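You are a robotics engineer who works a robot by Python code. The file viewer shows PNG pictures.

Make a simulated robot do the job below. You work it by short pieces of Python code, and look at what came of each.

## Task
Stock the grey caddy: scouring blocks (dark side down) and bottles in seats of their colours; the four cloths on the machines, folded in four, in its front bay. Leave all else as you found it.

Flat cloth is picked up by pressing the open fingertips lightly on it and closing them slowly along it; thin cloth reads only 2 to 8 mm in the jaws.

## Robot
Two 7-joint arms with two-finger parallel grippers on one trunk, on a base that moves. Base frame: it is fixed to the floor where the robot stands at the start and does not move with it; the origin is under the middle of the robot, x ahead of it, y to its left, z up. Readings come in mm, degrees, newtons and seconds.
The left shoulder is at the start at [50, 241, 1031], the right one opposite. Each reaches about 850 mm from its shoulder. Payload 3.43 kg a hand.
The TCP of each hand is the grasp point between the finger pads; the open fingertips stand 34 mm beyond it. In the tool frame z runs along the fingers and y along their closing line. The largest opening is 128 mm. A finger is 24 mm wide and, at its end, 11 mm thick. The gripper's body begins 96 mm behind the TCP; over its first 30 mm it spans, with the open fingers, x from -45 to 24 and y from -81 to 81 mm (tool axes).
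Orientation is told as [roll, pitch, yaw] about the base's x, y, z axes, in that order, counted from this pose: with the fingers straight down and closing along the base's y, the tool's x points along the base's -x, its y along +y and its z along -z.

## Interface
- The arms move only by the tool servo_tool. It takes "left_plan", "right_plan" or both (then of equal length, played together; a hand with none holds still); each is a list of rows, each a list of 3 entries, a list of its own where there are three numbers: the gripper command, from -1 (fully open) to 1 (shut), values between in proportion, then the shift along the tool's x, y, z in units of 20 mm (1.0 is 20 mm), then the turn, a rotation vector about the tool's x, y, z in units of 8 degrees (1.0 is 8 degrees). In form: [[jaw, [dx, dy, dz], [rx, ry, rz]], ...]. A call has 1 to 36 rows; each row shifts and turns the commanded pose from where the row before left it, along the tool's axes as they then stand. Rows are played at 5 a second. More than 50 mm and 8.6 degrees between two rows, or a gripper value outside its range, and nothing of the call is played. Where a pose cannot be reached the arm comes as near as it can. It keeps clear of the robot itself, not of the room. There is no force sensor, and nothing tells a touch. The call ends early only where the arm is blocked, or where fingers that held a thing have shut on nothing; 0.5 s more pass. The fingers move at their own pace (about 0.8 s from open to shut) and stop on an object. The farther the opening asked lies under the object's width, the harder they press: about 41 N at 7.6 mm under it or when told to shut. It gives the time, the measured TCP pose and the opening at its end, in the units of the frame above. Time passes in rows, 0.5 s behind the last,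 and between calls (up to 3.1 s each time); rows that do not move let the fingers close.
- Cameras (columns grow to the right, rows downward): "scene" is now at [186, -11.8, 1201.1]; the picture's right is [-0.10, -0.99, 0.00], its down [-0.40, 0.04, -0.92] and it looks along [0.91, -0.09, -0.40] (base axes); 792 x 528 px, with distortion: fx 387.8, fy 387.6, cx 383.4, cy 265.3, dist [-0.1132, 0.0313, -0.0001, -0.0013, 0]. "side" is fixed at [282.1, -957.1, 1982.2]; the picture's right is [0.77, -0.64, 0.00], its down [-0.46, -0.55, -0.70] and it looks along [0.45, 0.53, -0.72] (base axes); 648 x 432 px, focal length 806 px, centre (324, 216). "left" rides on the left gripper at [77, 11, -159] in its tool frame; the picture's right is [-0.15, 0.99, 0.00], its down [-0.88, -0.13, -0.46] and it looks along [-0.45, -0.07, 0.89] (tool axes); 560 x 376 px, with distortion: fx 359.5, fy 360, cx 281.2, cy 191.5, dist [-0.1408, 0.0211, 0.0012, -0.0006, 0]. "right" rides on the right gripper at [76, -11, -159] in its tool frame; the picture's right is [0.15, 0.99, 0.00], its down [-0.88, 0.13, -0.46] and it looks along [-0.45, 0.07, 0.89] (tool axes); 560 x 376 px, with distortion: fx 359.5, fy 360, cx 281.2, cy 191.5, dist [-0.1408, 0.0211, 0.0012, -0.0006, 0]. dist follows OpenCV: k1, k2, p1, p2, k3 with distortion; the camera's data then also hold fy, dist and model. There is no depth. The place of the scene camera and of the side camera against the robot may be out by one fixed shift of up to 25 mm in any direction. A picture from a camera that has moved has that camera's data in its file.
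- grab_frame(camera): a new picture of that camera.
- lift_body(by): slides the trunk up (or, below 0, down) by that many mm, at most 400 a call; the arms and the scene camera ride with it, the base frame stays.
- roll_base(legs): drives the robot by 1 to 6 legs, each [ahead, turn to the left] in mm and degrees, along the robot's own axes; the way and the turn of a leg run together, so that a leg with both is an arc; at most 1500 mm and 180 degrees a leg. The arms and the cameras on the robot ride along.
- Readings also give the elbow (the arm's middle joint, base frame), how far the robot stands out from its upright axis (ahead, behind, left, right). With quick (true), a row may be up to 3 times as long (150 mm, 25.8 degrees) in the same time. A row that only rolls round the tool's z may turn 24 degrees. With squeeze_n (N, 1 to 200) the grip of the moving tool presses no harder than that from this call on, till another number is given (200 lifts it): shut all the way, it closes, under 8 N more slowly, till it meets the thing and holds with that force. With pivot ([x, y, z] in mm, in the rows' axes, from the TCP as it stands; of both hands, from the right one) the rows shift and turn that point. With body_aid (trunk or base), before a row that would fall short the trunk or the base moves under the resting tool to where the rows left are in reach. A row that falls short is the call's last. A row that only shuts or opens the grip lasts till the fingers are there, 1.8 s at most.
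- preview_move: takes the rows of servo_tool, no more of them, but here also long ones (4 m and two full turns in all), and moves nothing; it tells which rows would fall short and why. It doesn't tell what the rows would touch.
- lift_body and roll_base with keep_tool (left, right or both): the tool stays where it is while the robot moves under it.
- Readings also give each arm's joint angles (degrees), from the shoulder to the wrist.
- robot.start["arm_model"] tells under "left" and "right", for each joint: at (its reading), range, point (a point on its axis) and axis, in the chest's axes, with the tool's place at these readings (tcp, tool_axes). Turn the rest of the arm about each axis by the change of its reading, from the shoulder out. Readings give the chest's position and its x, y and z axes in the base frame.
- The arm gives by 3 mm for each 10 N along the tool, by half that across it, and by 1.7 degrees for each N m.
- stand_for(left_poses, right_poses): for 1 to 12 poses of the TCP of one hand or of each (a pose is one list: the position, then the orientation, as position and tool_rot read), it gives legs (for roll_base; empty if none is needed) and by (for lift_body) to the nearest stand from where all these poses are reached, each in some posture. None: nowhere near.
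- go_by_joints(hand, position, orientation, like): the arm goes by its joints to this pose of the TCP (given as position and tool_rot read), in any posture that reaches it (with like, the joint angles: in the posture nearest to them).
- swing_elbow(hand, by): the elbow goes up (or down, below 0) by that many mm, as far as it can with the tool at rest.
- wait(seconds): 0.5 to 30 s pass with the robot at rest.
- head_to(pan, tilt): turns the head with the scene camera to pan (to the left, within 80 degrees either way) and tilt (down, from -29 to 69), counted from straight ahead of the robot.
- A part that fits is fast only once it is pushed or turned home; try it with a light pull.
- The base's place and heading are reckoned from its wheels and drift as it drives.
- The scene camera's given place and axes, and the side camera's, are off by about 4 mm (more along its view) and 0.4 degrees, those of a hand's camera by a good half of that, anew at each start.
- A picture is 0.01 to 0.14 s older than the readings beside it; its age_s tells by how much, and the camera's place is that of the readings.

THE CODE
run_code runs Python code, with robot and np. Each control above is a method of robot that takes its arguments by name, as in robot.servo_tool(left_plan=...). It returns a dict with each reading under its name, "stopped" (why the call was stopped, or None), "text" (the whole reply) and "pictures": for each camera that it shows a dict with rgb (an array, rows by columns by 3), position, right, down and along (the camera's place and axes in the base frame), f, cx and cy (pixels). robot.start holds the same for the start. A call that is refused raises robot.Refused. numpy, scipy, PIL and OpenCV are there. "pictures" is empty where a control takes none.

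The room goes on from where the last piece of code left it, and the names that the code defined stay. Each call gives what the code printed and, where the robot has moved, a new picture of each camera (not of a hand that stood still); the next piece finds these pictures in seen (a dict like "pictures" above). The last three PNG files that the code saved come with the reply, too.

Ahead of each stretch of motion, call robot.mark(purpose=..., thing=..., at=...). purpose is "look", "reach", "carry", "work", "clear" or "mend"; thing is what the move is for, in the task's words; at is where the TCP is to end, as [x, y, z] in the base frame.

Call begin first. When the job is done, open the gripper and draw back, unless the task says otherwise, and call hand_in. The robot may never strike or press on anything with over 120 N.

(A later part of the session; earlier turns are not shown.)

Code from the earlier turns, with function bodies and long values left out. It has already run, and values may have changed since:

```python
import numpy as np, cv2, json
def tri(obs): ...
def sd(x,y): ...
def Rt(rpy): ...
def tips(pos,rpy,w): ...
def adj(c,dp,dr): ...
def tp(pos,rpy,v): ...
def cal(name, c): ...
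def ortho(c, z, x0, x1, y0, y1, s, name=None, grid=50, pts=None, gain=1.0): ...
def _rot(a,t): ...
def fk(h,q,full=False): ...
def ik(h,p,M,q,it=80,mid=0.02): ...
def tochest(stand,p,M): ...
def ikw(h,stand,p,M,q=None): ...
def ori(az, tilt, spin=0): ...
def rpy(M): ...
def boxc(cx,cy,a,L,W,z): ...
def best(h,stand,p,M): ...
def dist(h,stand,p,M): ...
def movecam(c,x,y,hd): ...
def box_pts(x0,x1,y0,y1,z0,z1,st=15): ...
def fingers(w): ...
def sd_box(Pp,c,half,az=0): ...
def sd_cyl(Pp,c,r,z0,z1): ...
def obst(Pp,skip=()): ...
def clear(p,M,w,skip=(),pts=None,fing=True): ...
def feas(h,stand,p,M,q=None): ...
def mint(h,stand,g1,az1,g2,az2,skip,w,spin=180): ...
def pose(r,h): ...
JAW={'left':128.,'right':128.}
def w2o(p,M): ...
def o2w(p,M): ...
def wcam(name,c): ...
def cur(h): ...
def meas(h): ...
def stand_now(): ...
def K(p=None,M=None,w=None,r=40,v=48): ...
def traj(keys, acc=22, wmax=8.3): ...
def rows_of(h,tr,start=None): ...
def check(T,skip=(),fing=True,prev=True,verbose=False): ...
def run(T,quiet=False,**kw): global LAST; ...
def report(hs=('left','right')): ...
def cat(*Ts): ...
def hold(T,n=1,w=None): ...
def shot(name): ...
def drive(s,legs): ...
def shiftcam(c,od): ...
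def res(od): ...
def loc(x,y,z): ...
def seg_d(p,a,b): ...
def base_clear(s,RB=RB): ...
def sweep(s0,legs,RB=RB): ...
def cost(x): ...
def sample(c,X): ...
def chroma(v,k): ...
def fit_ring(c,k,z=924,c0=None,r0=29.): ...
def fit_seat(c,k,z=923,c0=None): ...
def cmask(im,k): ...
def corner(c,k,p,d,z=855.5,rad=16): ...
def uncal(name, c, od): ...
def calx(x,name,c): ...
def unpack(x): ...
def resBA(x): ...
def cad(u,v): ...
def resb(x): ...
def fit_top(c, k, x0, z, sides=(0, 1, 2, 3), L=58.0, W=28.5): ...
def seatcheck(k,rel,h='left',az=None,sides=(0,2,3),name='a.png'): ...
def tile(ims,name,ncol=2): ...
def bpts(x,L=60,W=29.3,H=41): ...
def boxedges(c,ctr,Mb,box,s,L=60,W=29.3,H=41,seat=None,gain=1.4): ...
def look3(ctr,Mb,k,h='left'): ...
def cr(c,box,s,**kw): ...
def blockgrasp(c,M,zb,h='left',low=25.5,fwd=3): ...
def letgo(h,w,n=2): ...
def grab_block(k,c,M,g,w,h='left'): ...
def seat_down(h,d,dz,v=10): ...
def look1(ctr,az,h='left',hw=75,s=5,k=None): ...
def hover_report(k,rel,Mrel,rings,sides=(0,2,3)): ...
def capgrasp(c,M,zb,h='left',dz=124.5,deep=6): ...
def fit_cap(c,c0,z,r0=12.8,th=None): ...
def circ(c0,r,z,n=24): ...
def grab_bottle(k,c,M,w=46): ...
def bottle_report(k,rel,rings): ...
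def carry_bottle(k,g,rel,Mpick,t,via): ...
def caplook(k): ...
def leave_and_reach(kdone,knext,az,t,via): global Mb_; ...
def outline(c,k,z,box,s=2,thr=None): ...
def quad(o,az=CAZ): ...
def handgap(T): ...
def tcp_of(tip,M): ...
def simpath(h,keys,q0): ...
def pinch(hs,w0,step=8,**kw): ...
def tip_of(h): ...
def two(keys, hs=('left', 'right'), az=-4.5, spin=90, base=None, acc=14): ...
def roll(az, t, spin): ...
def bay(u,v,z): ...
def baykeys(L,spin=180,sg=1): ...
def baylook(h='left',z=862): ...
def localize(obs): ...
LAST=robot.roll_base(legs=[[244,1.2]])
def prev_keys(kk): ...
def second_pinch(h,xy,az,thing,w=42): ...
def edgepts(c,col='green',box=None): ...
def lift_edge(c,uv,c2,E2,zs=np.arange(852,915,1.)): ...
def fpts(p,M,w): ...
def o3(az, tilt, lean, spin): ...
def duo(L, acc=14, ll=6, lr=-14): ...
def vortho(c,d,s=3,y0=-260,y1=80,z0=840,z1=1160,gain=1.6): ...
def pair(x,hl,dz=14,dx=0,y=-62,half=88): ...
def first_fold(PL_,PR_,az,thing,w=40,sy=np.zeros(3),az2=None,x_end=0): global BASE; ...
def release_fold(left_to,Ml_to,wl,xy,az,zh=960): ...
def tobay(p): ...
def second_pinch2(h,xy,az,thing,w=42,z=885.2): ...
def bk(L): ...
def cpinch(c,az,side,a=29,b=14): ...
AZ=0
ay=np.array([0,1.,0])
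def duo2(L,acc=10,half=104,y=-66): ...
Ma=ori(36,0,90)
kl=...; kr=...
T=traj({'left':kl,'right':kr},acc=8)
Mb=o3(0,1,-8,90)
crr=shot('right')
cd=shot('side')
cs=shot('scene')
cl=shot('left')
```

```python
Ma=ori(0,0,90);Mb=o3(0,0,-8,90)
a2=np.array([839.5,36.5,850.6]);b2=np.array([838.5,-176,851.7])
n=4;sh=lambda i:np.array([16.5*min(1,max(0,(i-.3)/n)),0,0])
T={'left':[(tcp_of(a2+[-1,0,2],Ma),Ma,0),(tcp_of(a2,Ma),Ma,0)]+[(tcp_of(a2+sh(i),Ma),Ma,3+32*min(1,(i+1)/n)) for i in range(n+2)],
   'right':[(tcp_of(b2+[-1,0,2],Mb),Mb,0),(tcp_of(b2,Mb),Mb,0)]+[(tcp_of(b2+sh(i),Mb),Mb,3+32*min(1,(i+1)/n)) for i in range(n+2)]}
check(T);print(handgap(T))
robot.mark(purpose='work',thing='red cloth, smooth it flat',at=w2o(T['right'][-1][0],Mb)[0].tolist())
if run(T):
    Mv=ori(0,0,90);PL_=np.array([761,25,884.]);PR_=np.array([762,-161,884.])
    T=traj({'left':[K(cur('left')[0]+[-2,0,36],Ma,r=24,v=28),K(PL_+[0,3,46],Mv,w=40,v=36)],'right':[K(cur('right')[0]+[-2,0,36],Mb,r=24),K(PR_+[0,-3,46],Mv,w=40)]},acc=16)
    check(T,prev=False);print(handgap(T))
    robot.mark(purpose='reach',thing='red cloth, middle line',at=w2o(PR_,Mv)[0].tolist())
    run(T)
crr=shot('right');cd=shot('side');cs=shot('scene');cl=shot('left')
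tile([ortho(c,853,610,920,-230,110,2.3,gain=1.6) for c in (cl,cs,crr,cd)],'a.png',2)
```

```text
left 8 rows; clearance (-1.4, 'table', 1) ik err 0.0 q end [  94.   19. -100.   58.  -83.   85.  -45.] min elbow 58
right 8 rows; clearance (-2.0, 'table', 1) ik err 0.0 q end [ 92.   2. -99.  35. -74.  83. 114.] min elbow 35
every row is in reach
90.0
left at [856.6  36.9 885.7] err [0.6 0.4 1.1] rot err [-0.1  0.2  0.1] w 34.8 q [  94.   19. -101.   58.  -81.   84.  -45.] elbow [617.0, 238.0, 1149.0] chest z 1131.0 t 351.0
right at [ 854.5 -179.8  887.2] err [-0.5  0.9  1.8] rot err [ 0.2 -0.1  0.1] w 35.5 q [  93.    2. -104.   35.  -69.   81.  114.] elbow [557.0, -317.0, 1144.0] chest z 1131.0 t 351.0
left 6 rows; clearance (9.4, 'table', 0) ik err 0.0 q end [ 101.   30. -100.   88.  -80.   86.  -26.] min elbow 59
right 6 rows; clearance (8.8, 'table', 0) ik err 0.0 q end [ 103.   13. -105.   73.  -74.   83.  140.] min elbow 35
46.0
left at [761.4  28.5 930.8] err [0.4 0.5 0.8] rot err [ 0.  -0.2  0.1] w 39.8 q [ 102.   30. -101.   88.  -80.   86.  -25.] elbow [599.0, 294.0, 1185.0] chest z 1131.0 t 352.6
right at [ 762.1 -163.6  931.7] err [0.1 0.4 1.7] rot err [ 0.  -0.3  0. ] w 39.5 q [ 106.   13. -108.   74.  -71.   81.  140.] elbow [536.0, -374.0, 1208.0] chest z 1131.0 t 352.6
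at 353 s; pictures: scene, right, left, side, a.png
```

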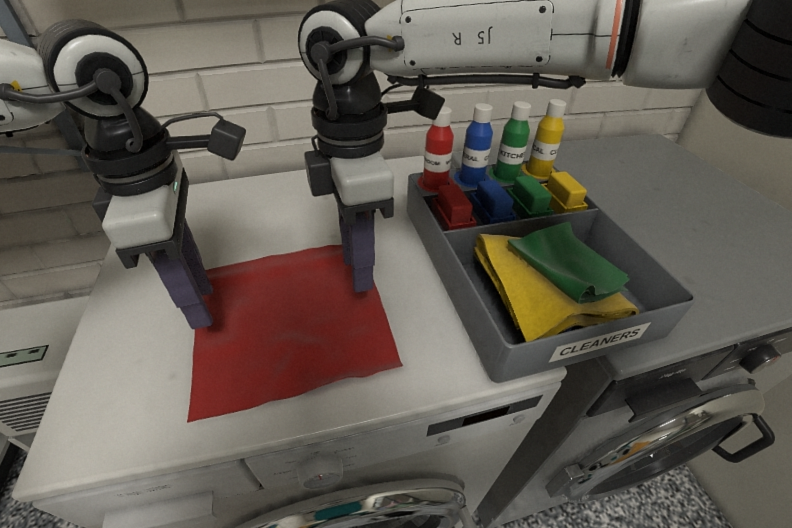

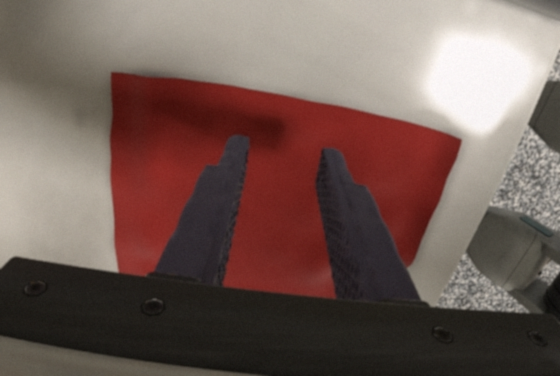

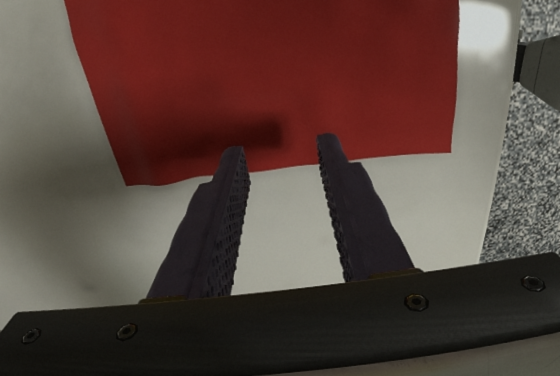

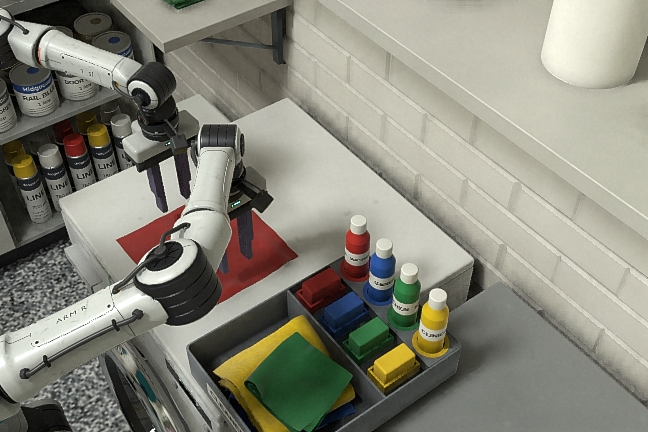

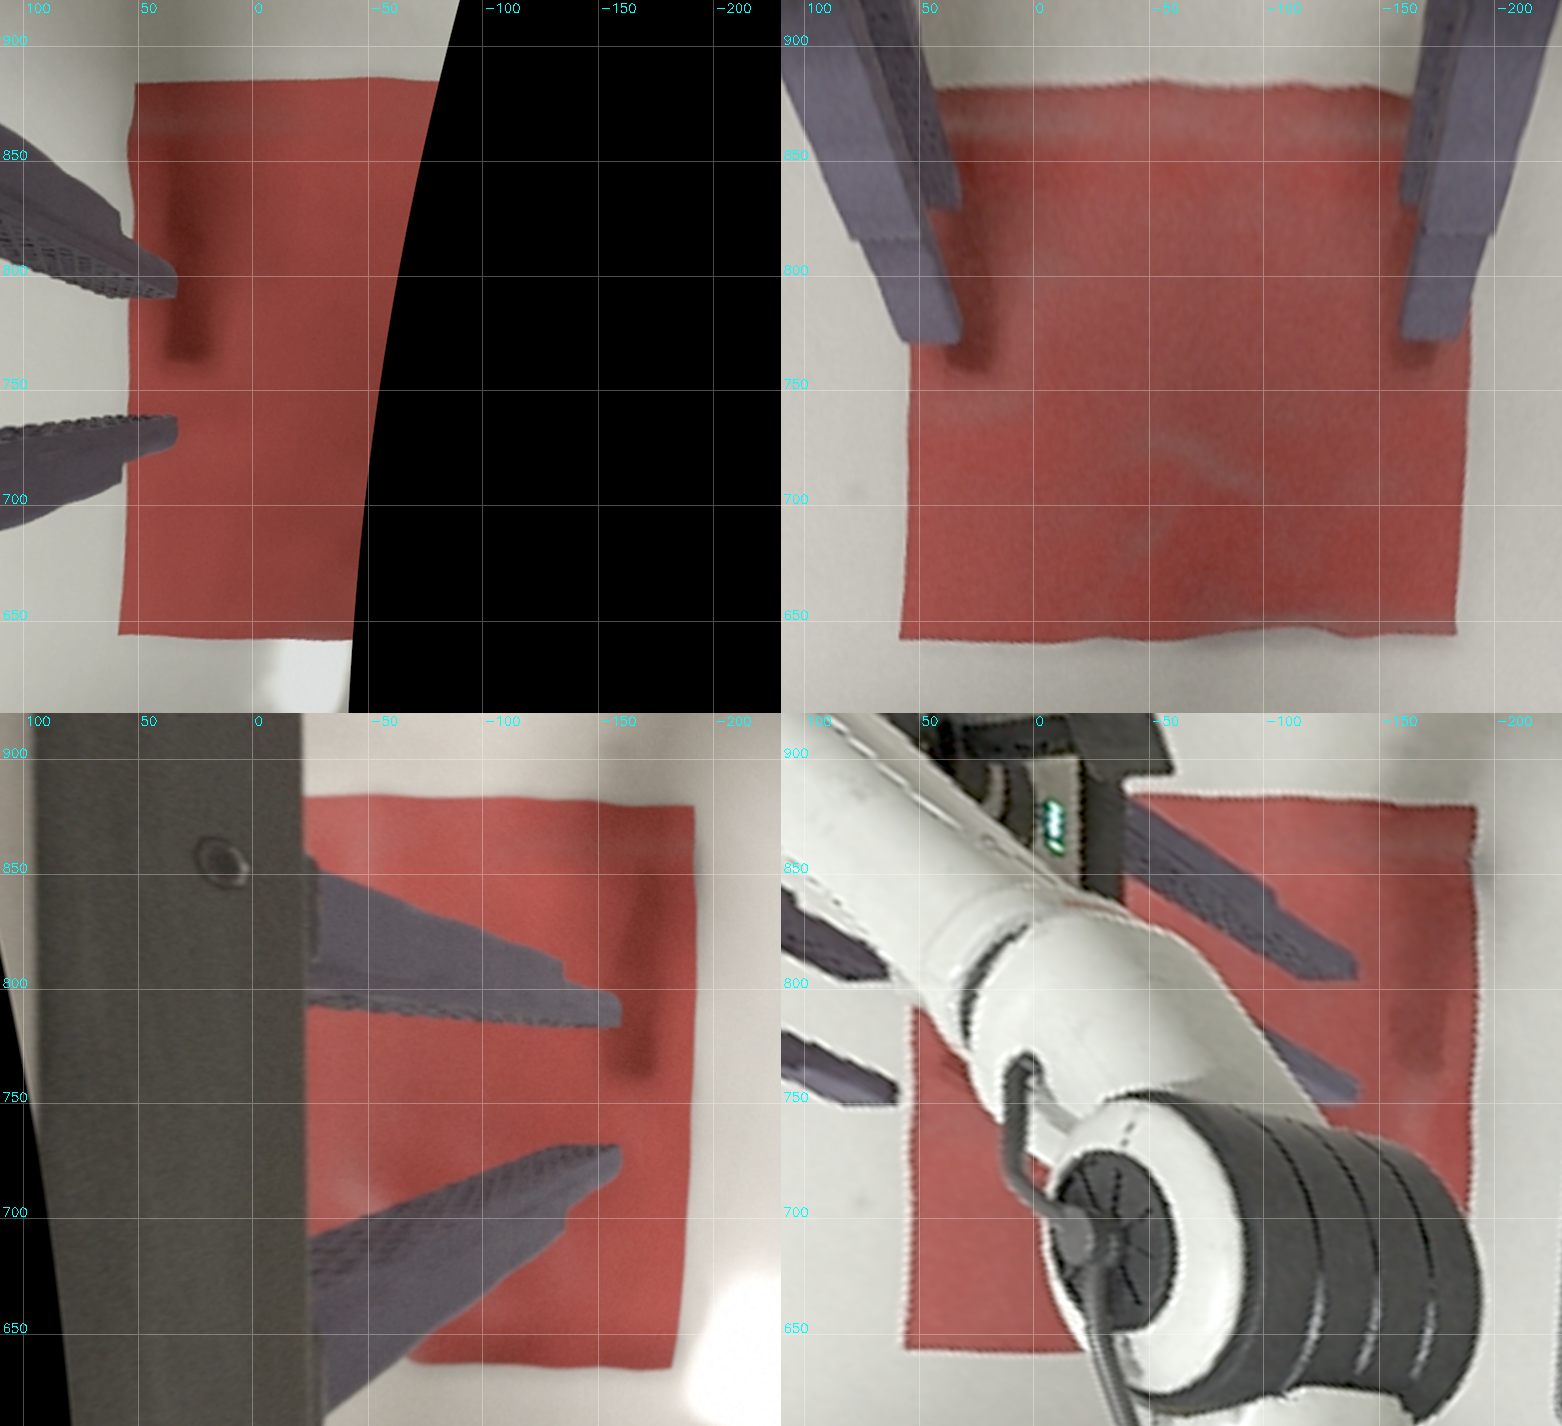

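```python
ok=first_fold(np.array([758.5,26,883.9]),np.array([755,-160.5,883.7]),-1.1,'red cloth',x_end=24,sy=np.array([0,-8.,0]));print(ok)
crr=shot('right');cd=shot('side');cs=shot('scene');cl=shot('left')
tile([ortho(c,855,630,880,-230,110,2.4,gain=1.6) for c in (cl,cs,crr,cd)],'a.png',2)
tile([cr(cs,(470,190,670,350),4.6,gain=1.9),cr(cd,(210,310,380,432),5.4,gain=1.7)],'b.png',2)
```

```text
41.0
left at [758.3  26.  885.7] err [-0.2 -0.   1.8] rot err [-0.  -0.2  0.2] w 39.8 q [  98.   30. -102.   89.  -83.   81.  -25.] elbow [603.0, 292.0, 1164.0] chest z 1131.2 t 353.5
right at [ 754.9 -160.3  885.6] err [-0.1  0.2  1.9] rot err [-0.1 -0.2  0.2] w 39.5 q [ 102.   13. -110.   76.  -74.   76.  143.] elbow [541.0, -374.0, 1188.0] chest z 1131.2 t 353.5
[np.float64(1.8000000000000682), np.float64(1.8999999999999773)]
left at [758.7  25.5 885.5] err [ 0.2 -0.5  1.6] rot err [-0.  -0.2  0.2] w 1.8 q [  98.   29. -102.   89.  -83.   81.  -25.] elbow [603.0, 291.0, 1164.0] chest z 1131.0 t 355.3
right at [ 754.6 -159.5  885.6] err [-0.4  1.   1.9] rot err [-0.1 -0.3  0.2] w 2.0 q [ 102.   13. -110.   76.  -74.   76.  143.] elbow [541.0, -374.0, 1188.0] chest z 1131.0 t 355.3
left 19 rows; clearance (8.7, 'table', 0) ik err 0.0 q end [  97.   21. -103.   68.  -73.   88.  -39.] min elbow 68
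right 19 rows; clearance (8.5, 'table', 0) ik err 0.0 q end [  98.    4. -109.   51.  -66.   88.  127.] min elbow 51
every row is in reach
41.0
left at [788.1  17.1 897. ] err [ 0.3 -0.3  0.5] rot err [-0.  -0.1  0. ] w 1.8 q [  96.   21. -100.   68.  -75.   90.  -38.] elbow [615.0, 247.0, 1156.0] chest z 1131.2 t 359.6
right at [ 783.8 -168.4  898.4] err [-0.5  0.7  2.1] rot err [-0.2 -0.2  0.2] w 2.0 q [  98.    4. -108.   51.  -68.   89.  128.] elbow [554.0, -329.0, 1168.0] chest z 1131.2 t 359.6
True
at 360 s; pictures: scene, right, left, side, a.png, b.png
```

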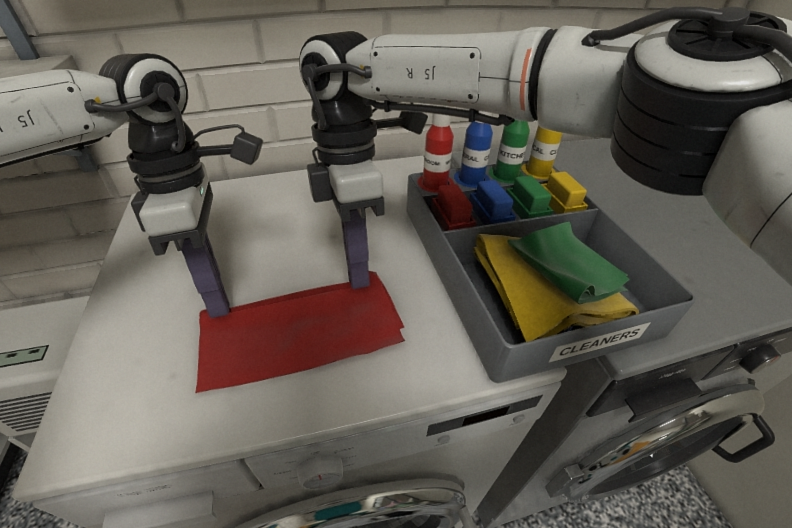

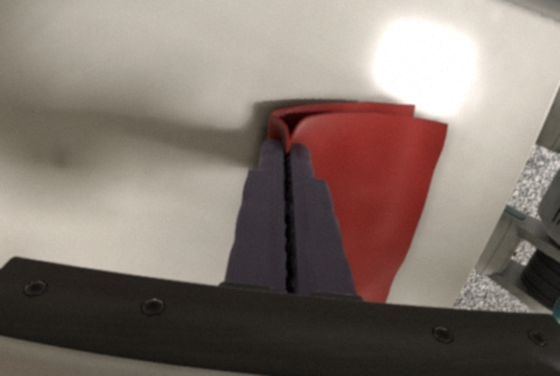

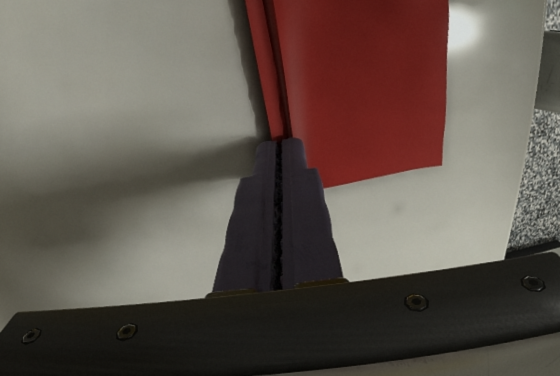

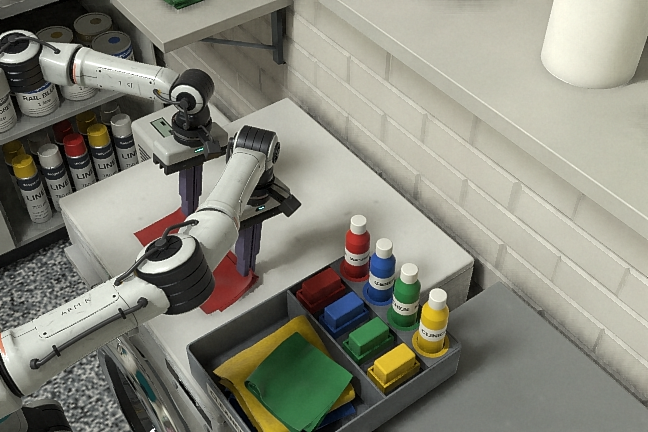

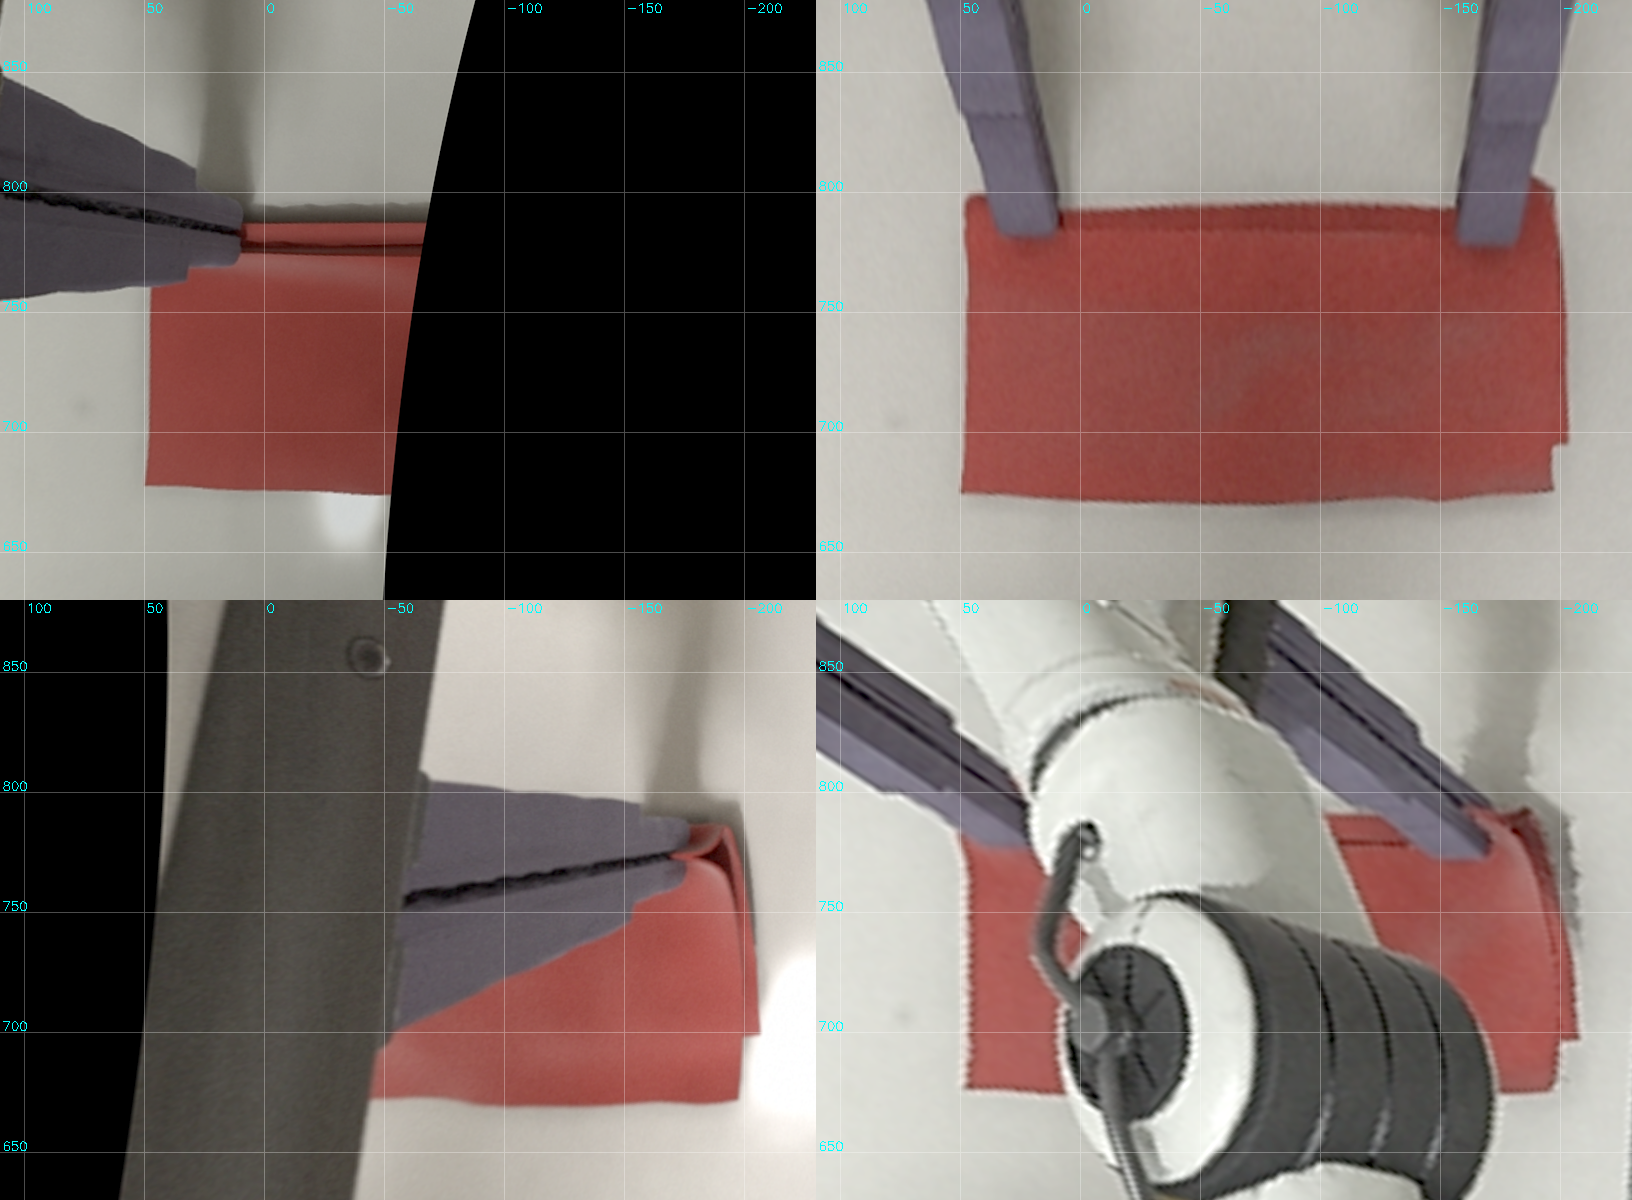

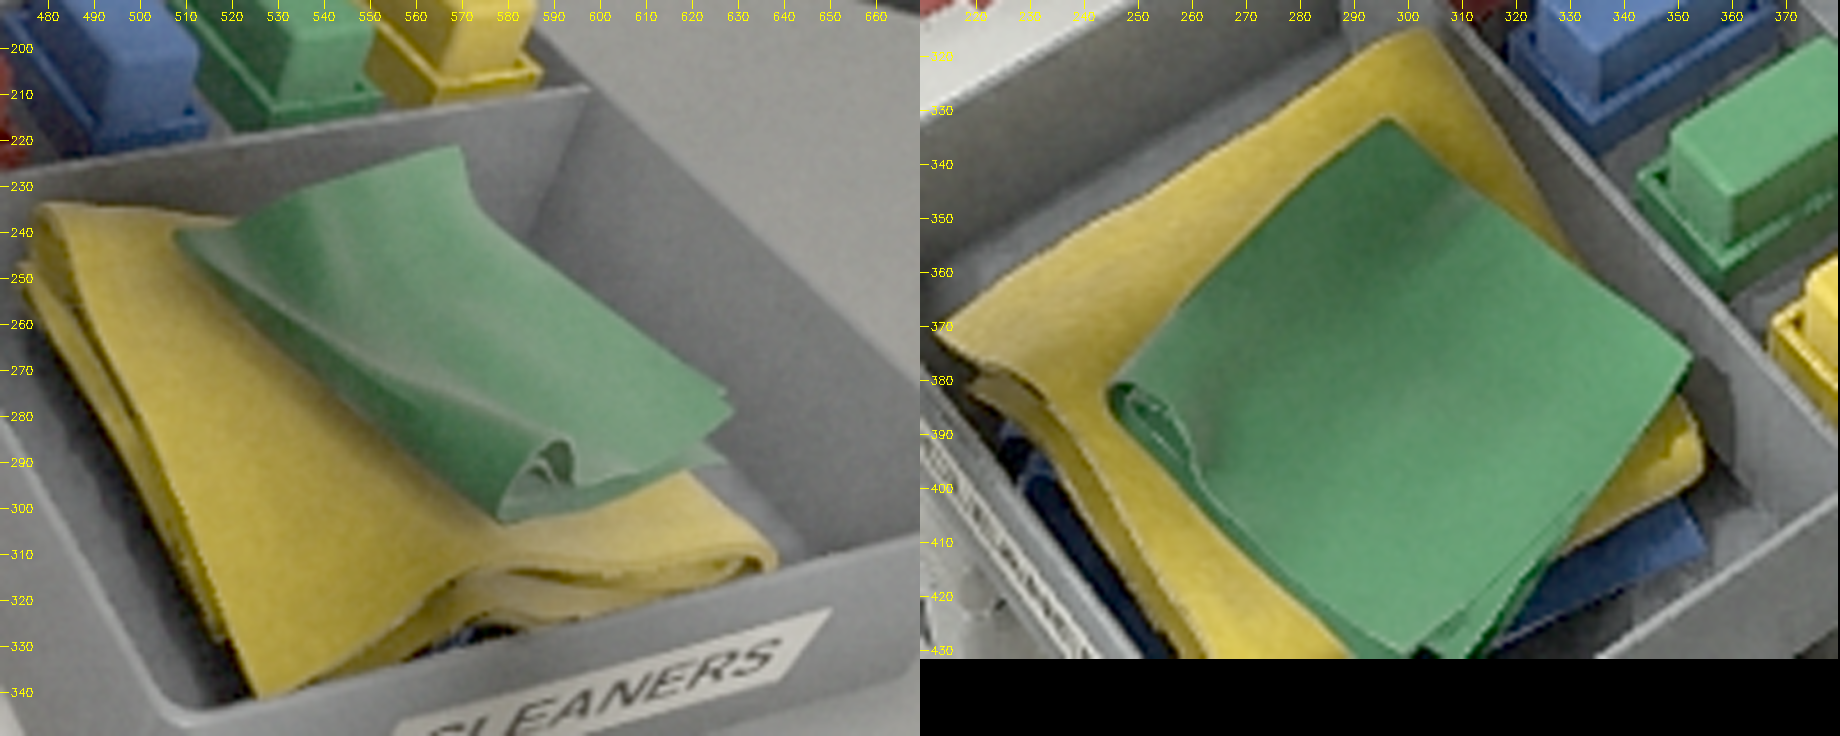

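```python
tile([cr(crr,(250,80,470,200),5.5,gain=1.7),cr(cs,(340,260,420,355),7,gain=1.8),cr(cl,(220,0,470,200),3.6,gain=2),cr(cd,(190,255,280,325),8,gain=1.7)],'a.png',2)
for n,a,b in[('closed corner',(507.5,239.5),(296.3,331.3)),('far right top',(569,221.5),(352.7,375.5)),('loop top',(590,284),(252,381.5)),('loop foot',(579,302),(245,385)),('loop right',(595.5,295),(262,398)),('yellow FL',(480,233.5),(302,314.5))]:
    X,r=tri([(cs,a),(cd,b)]);print(n,tobay(X),r)
```

```text
closed corner [ 56.  47. 923.] [array([0.1, 0.1]), array([ 0. , -0.1])]
far right top [ 80. -67. 917.] [array([-0.1, -0.1]), array([-0.1,  0.1])]
loop top [-55.   3. 939.] [array([0.1, 0.1]), array([ 0.1, -0.1])]
loop foot [-62.  15. 920.] [array([-0.2, -0.3]), array([-0.2,  0.2])]
loop right [-53. -16. 915.] [array([-0.6, -0.9]), array([-0.5,  0.7])]
yellow FL [ 86.  73. 916.] [array([-0.1, -0.2]), array([-0.1,  0.2])]
at 360 s; pictures: none, as the robot has not moved
```

View /workdir/runs/start0/a.png

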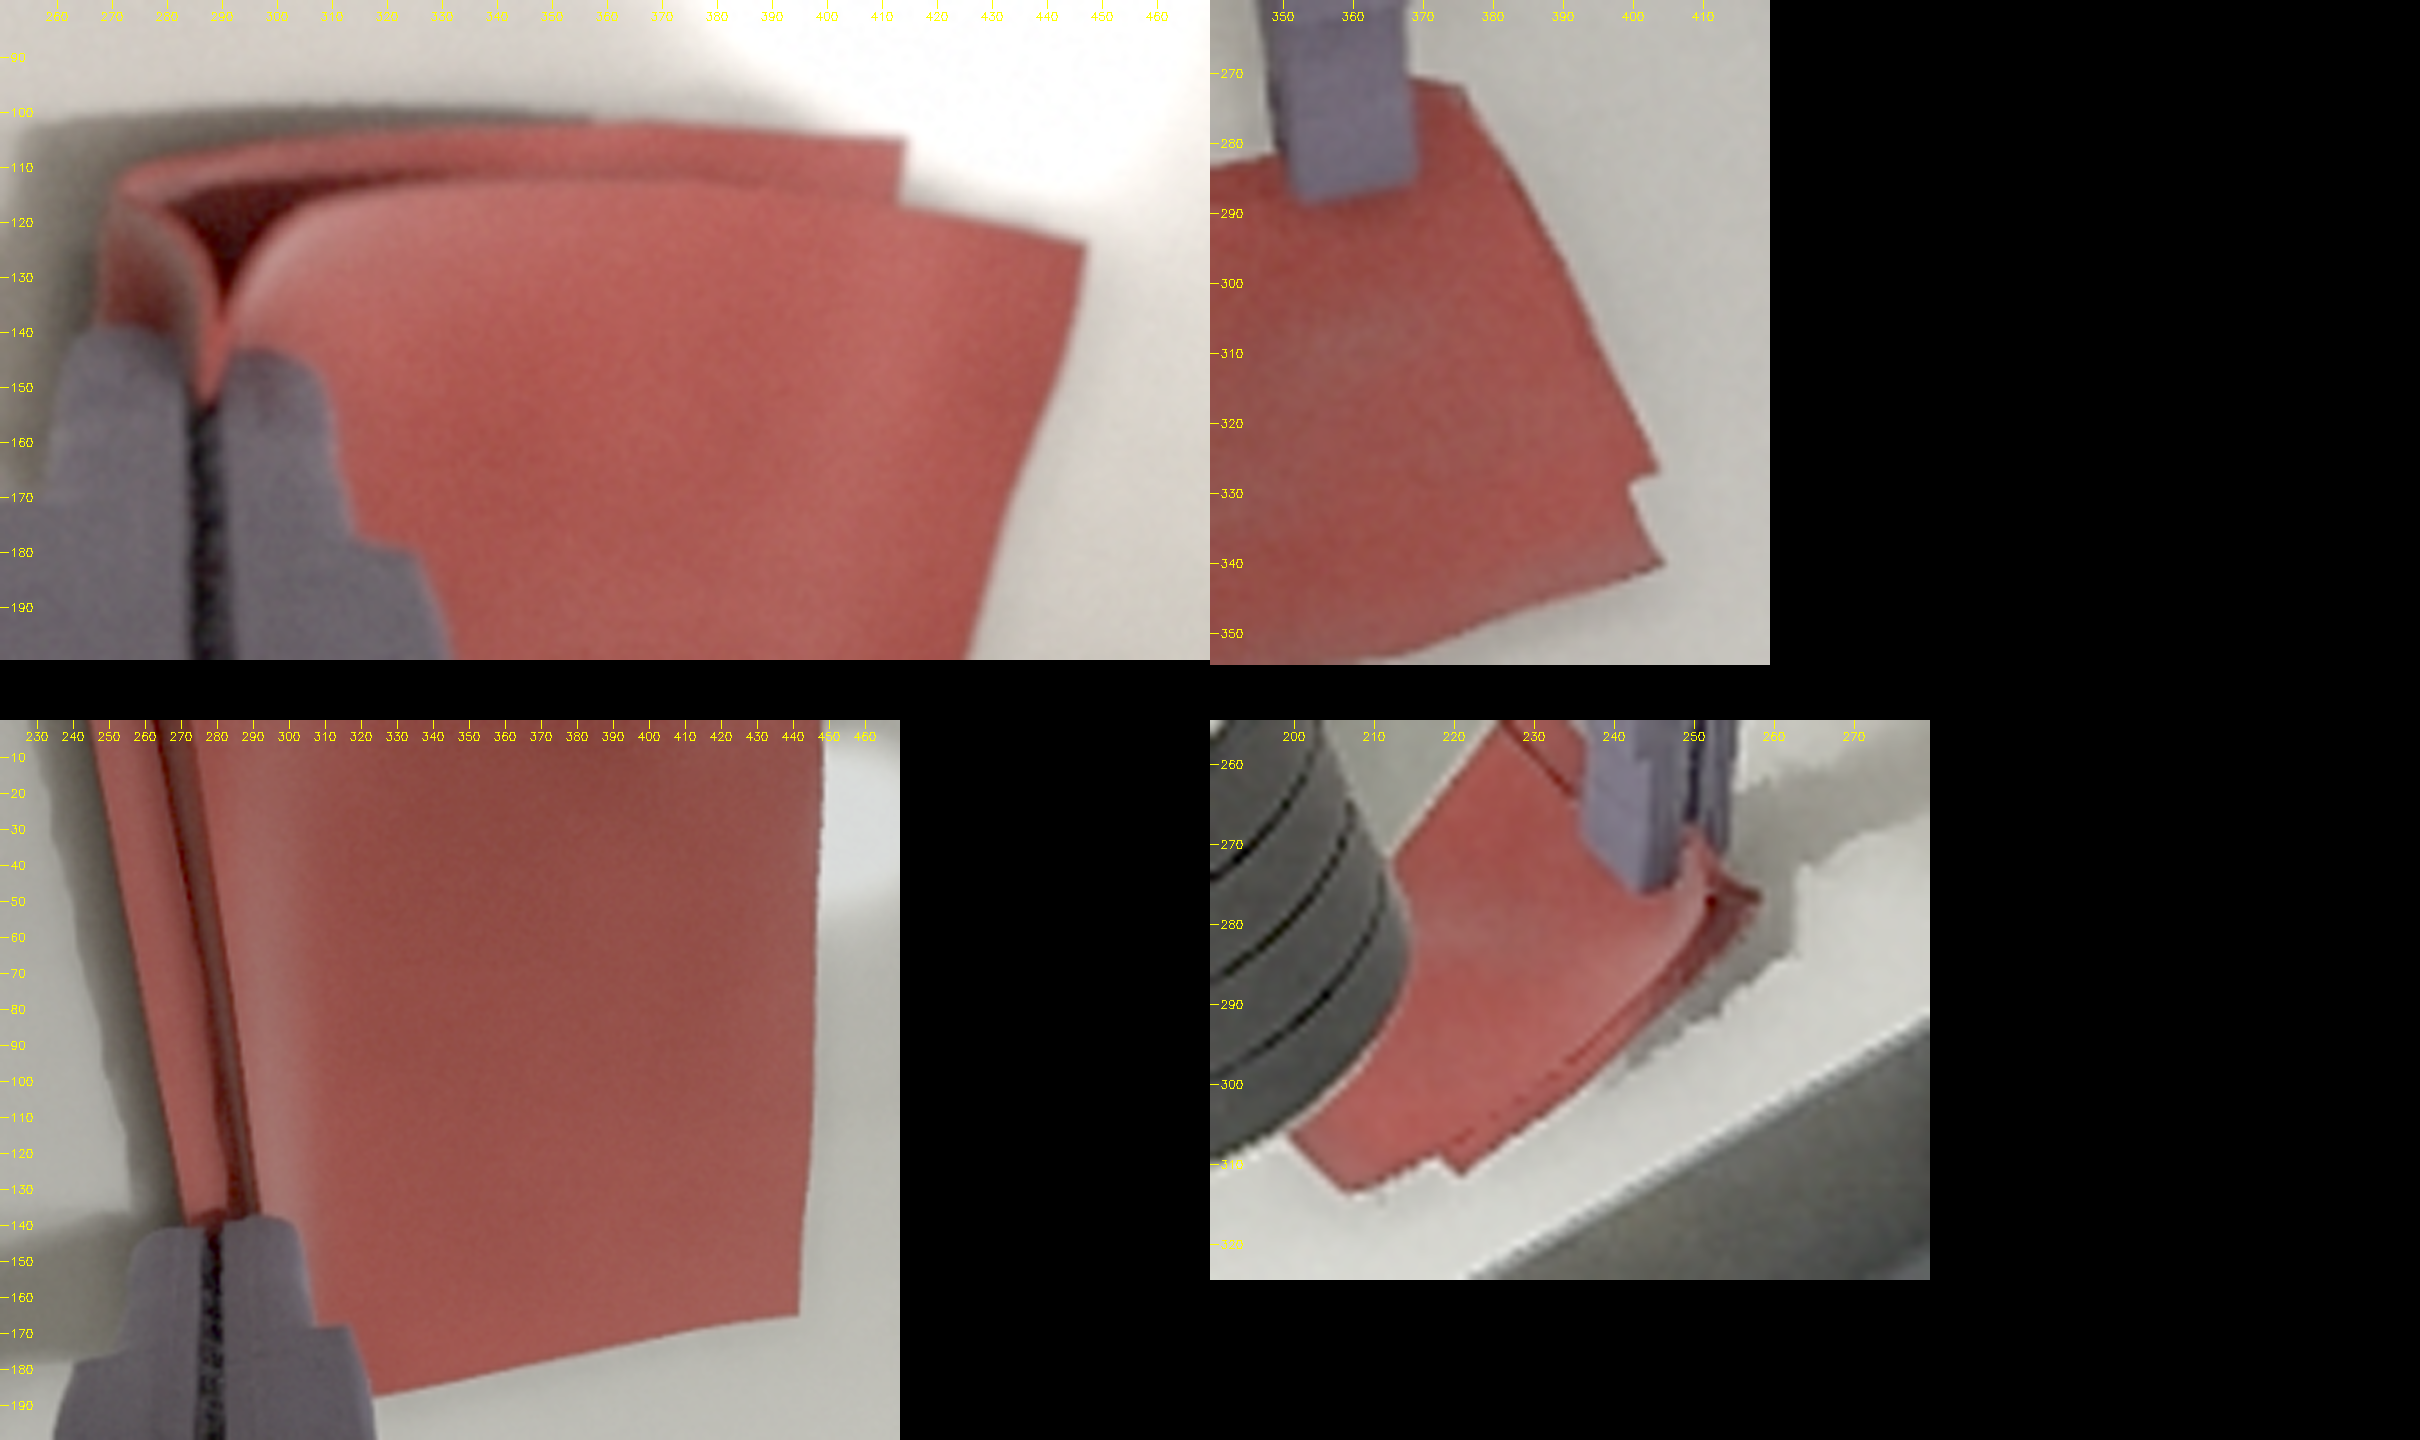

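```python
tl,tr_=tip_of('left'),tip_of('right');M0=cur('left')[1];Mt=ori(-1.1,8,90);f=np.array([1,-.02,0])
T0={h:[(cur(h)[0],M0,w) for w in(24,44)] for h in('left','right')}
sv=dict(JAW);JAW['left']=JAW['right']=44
T=traj({h:[K(tcp_of(np.r_[t[:2],866]+2*f,Mt),Mt,w=64,r=4,v=18),K(tcp_of(np.r_[t[:2],z]+2*f,Mt),Mt,w=64,r=1,v=8),K(tcp_of(np.r_[t[:2],z]+23*f,Mt),Mt,w=64,v=7)] for h,t,z in(('left',tl,856.2),('right',tr_,855.4))},acc=12)
JAW.update(sv)
T=cat(T0,T);check(T);print(handgap(T))
robot.mark(purpose='work',thing='red cloth, even the edges',at=w2o(T['right'][-1][0],Mt)[0].tolist())
run(T)
crr=shot('right');cd=shot('side');cs=shot('scene');cl=shot('left')
tile([ortho(c,855,630,880,-230,110,2.4,gain=1.6) for c in (cl,cs,crr,cd)],'a.png',2)
```

```text
left 13 rows; clearance (-1.8, 'table', 9) ik err 0.0 q end [  97.   27. -101.   86.  -90.   79.  -26.] min elbow 68
right 13 rows; clearance (-2.6, 'table', 9) ik err 0.0 q end [  98.   14. -105.   73.  -85.   75.  143.] min elbow 51
every row is in reach
41.0
left at [801.   17.3 891.8] err [0.2 0.1 1.9] rot err [-0.1  0.3  0.1] w 62.8 q [  99.   27. -104.   85.  -88.   77.  -26.] elbow [606.0, 279.0, 1172.0] chest z 1130.9 t 363.3
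right at [ 797.3 -168.1  891.7] err [0.  1.2 2.6] rot err [-0.2  0.3  0.2] w 63.0 q [ 103.   12. -112.   72.  -78.   71.  141.] elbow [541.0, -370.0, 1192.0] chest z 1130.9 t 363.3
at 363 s; pictures: scene, right, left, side, a.png
```

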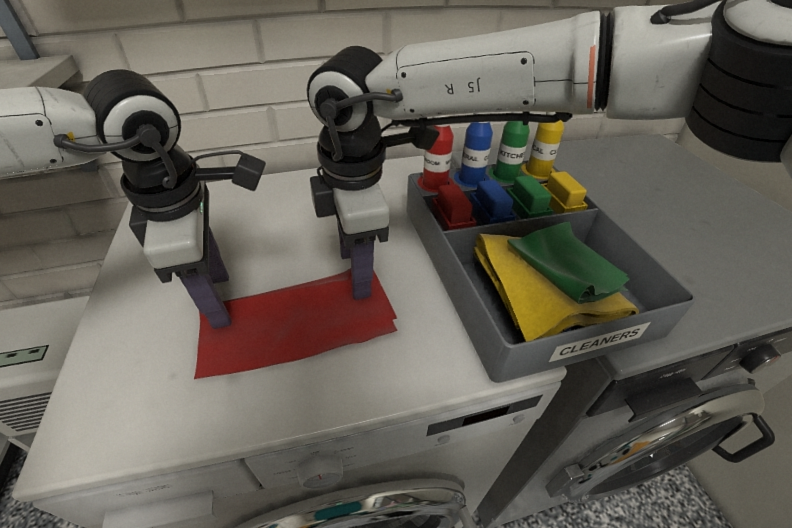

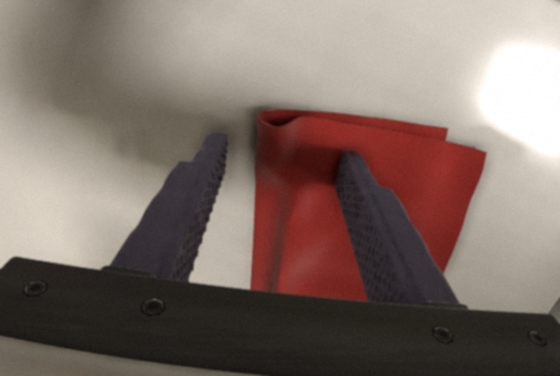

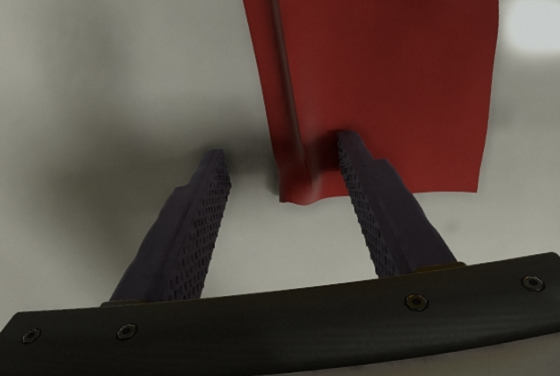

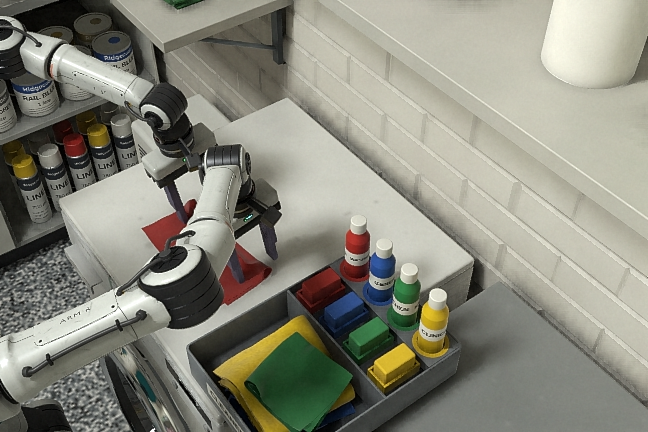

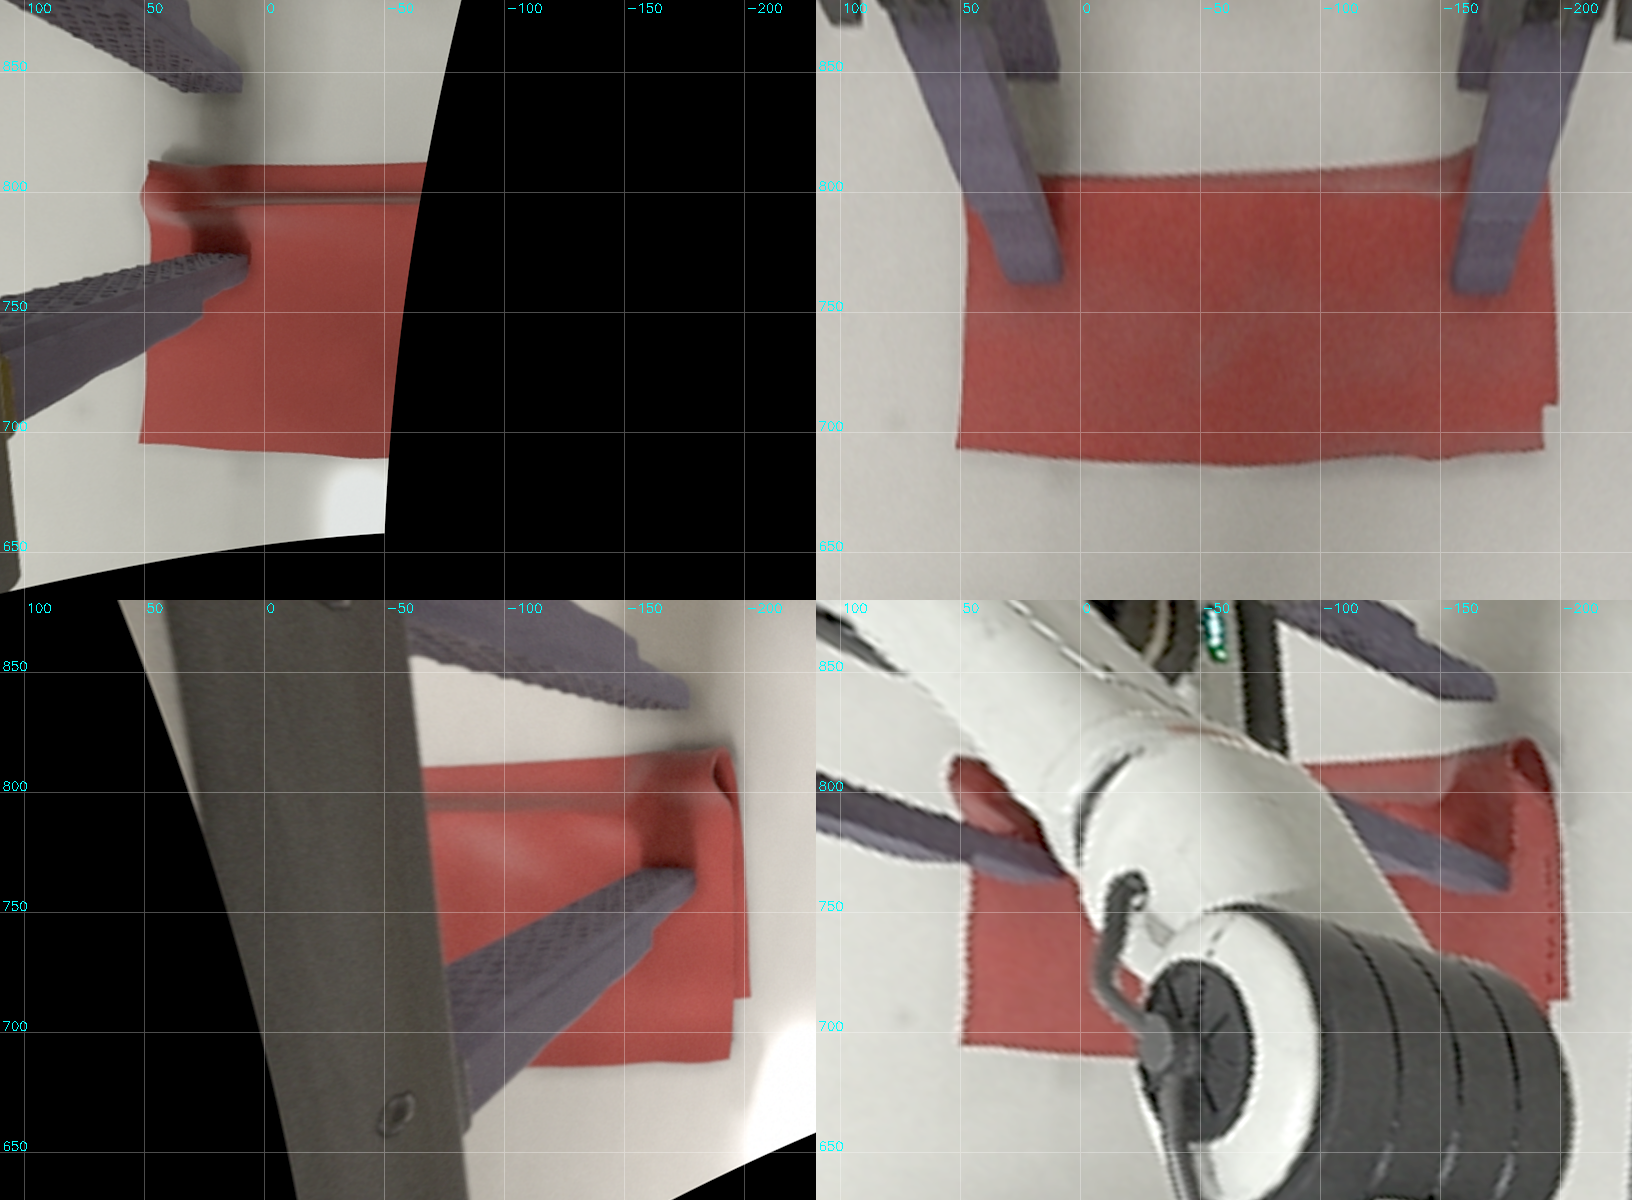

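```python
Mv=ori(0,0,90);A=np.array([789.5,17,884.6]);B=np.array([792.5,-169,884.0])
T=traj({h:[K(cur(h)[0]+[-4,0,16],ori(-.5,4,90),w=50,r=6,v=16),K(P_+[0,0,22],Mv,w=27,r=4,v=16),K(P_+[0,0,17],Mv,w=27,r=2,v=5),K(P_,Mv,w=27,v=8)] for h,P_ in(('left',A),('right',B))},acc=12)
check(T);print(handgap(T))
robot.mark(purpose='mend',thing='red cloth, edges uneven',at=w2o(B,Mv)[0].tolist())
run(T)
crr=shot('right');cd=shot('side');cs=shot('scene');cl=shot('left')
tile([cr(cl,(200,0,470,220),3.3,gain=2),cr(crr,(210,70,470,280),3.4,gain=1.7),cr(cs,(180,250,420,390),3.7,gain=1.8),cr(cd,(190,255,280,325),8,gain=1.7)],'a.png',2)
```

```text
left 7 rows; clearance (-1.4, 'table', 6) ik err 0.0 q end [  96.   25. -102.   79.  -83.   82.  -30.] min elbow 79
right 7 rows; clearance (-2.0, 'table', 6) ik err 0.0 q end [  98.   10. -106.   63.  -76.   80.  134.] min elbow 63
every row is in reach
40.0
left at [789.8  17.2 886.3] err [0.3 0.2 1.7] rot err [0.1 0.1 0. ] w 26.8 q [  97.   25. -103.   79.  -82.   82.  -30.] elbow [610.0, 268.0, 1163.0] chest z 1131.0 t 365.0
right at [ 792.7 -168.1  886.6] err [0.2 0.9 2.6] rot err [-0.   0.2  0. ] w 27.0 q [ 100.    9. -110.   62.  -72.   78.  133.] elbow [548.0, -352.0, 1177.0] chest z 1131.0 t 365.0
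at 365 s; pictures: scene, right, left, side, a.png
```

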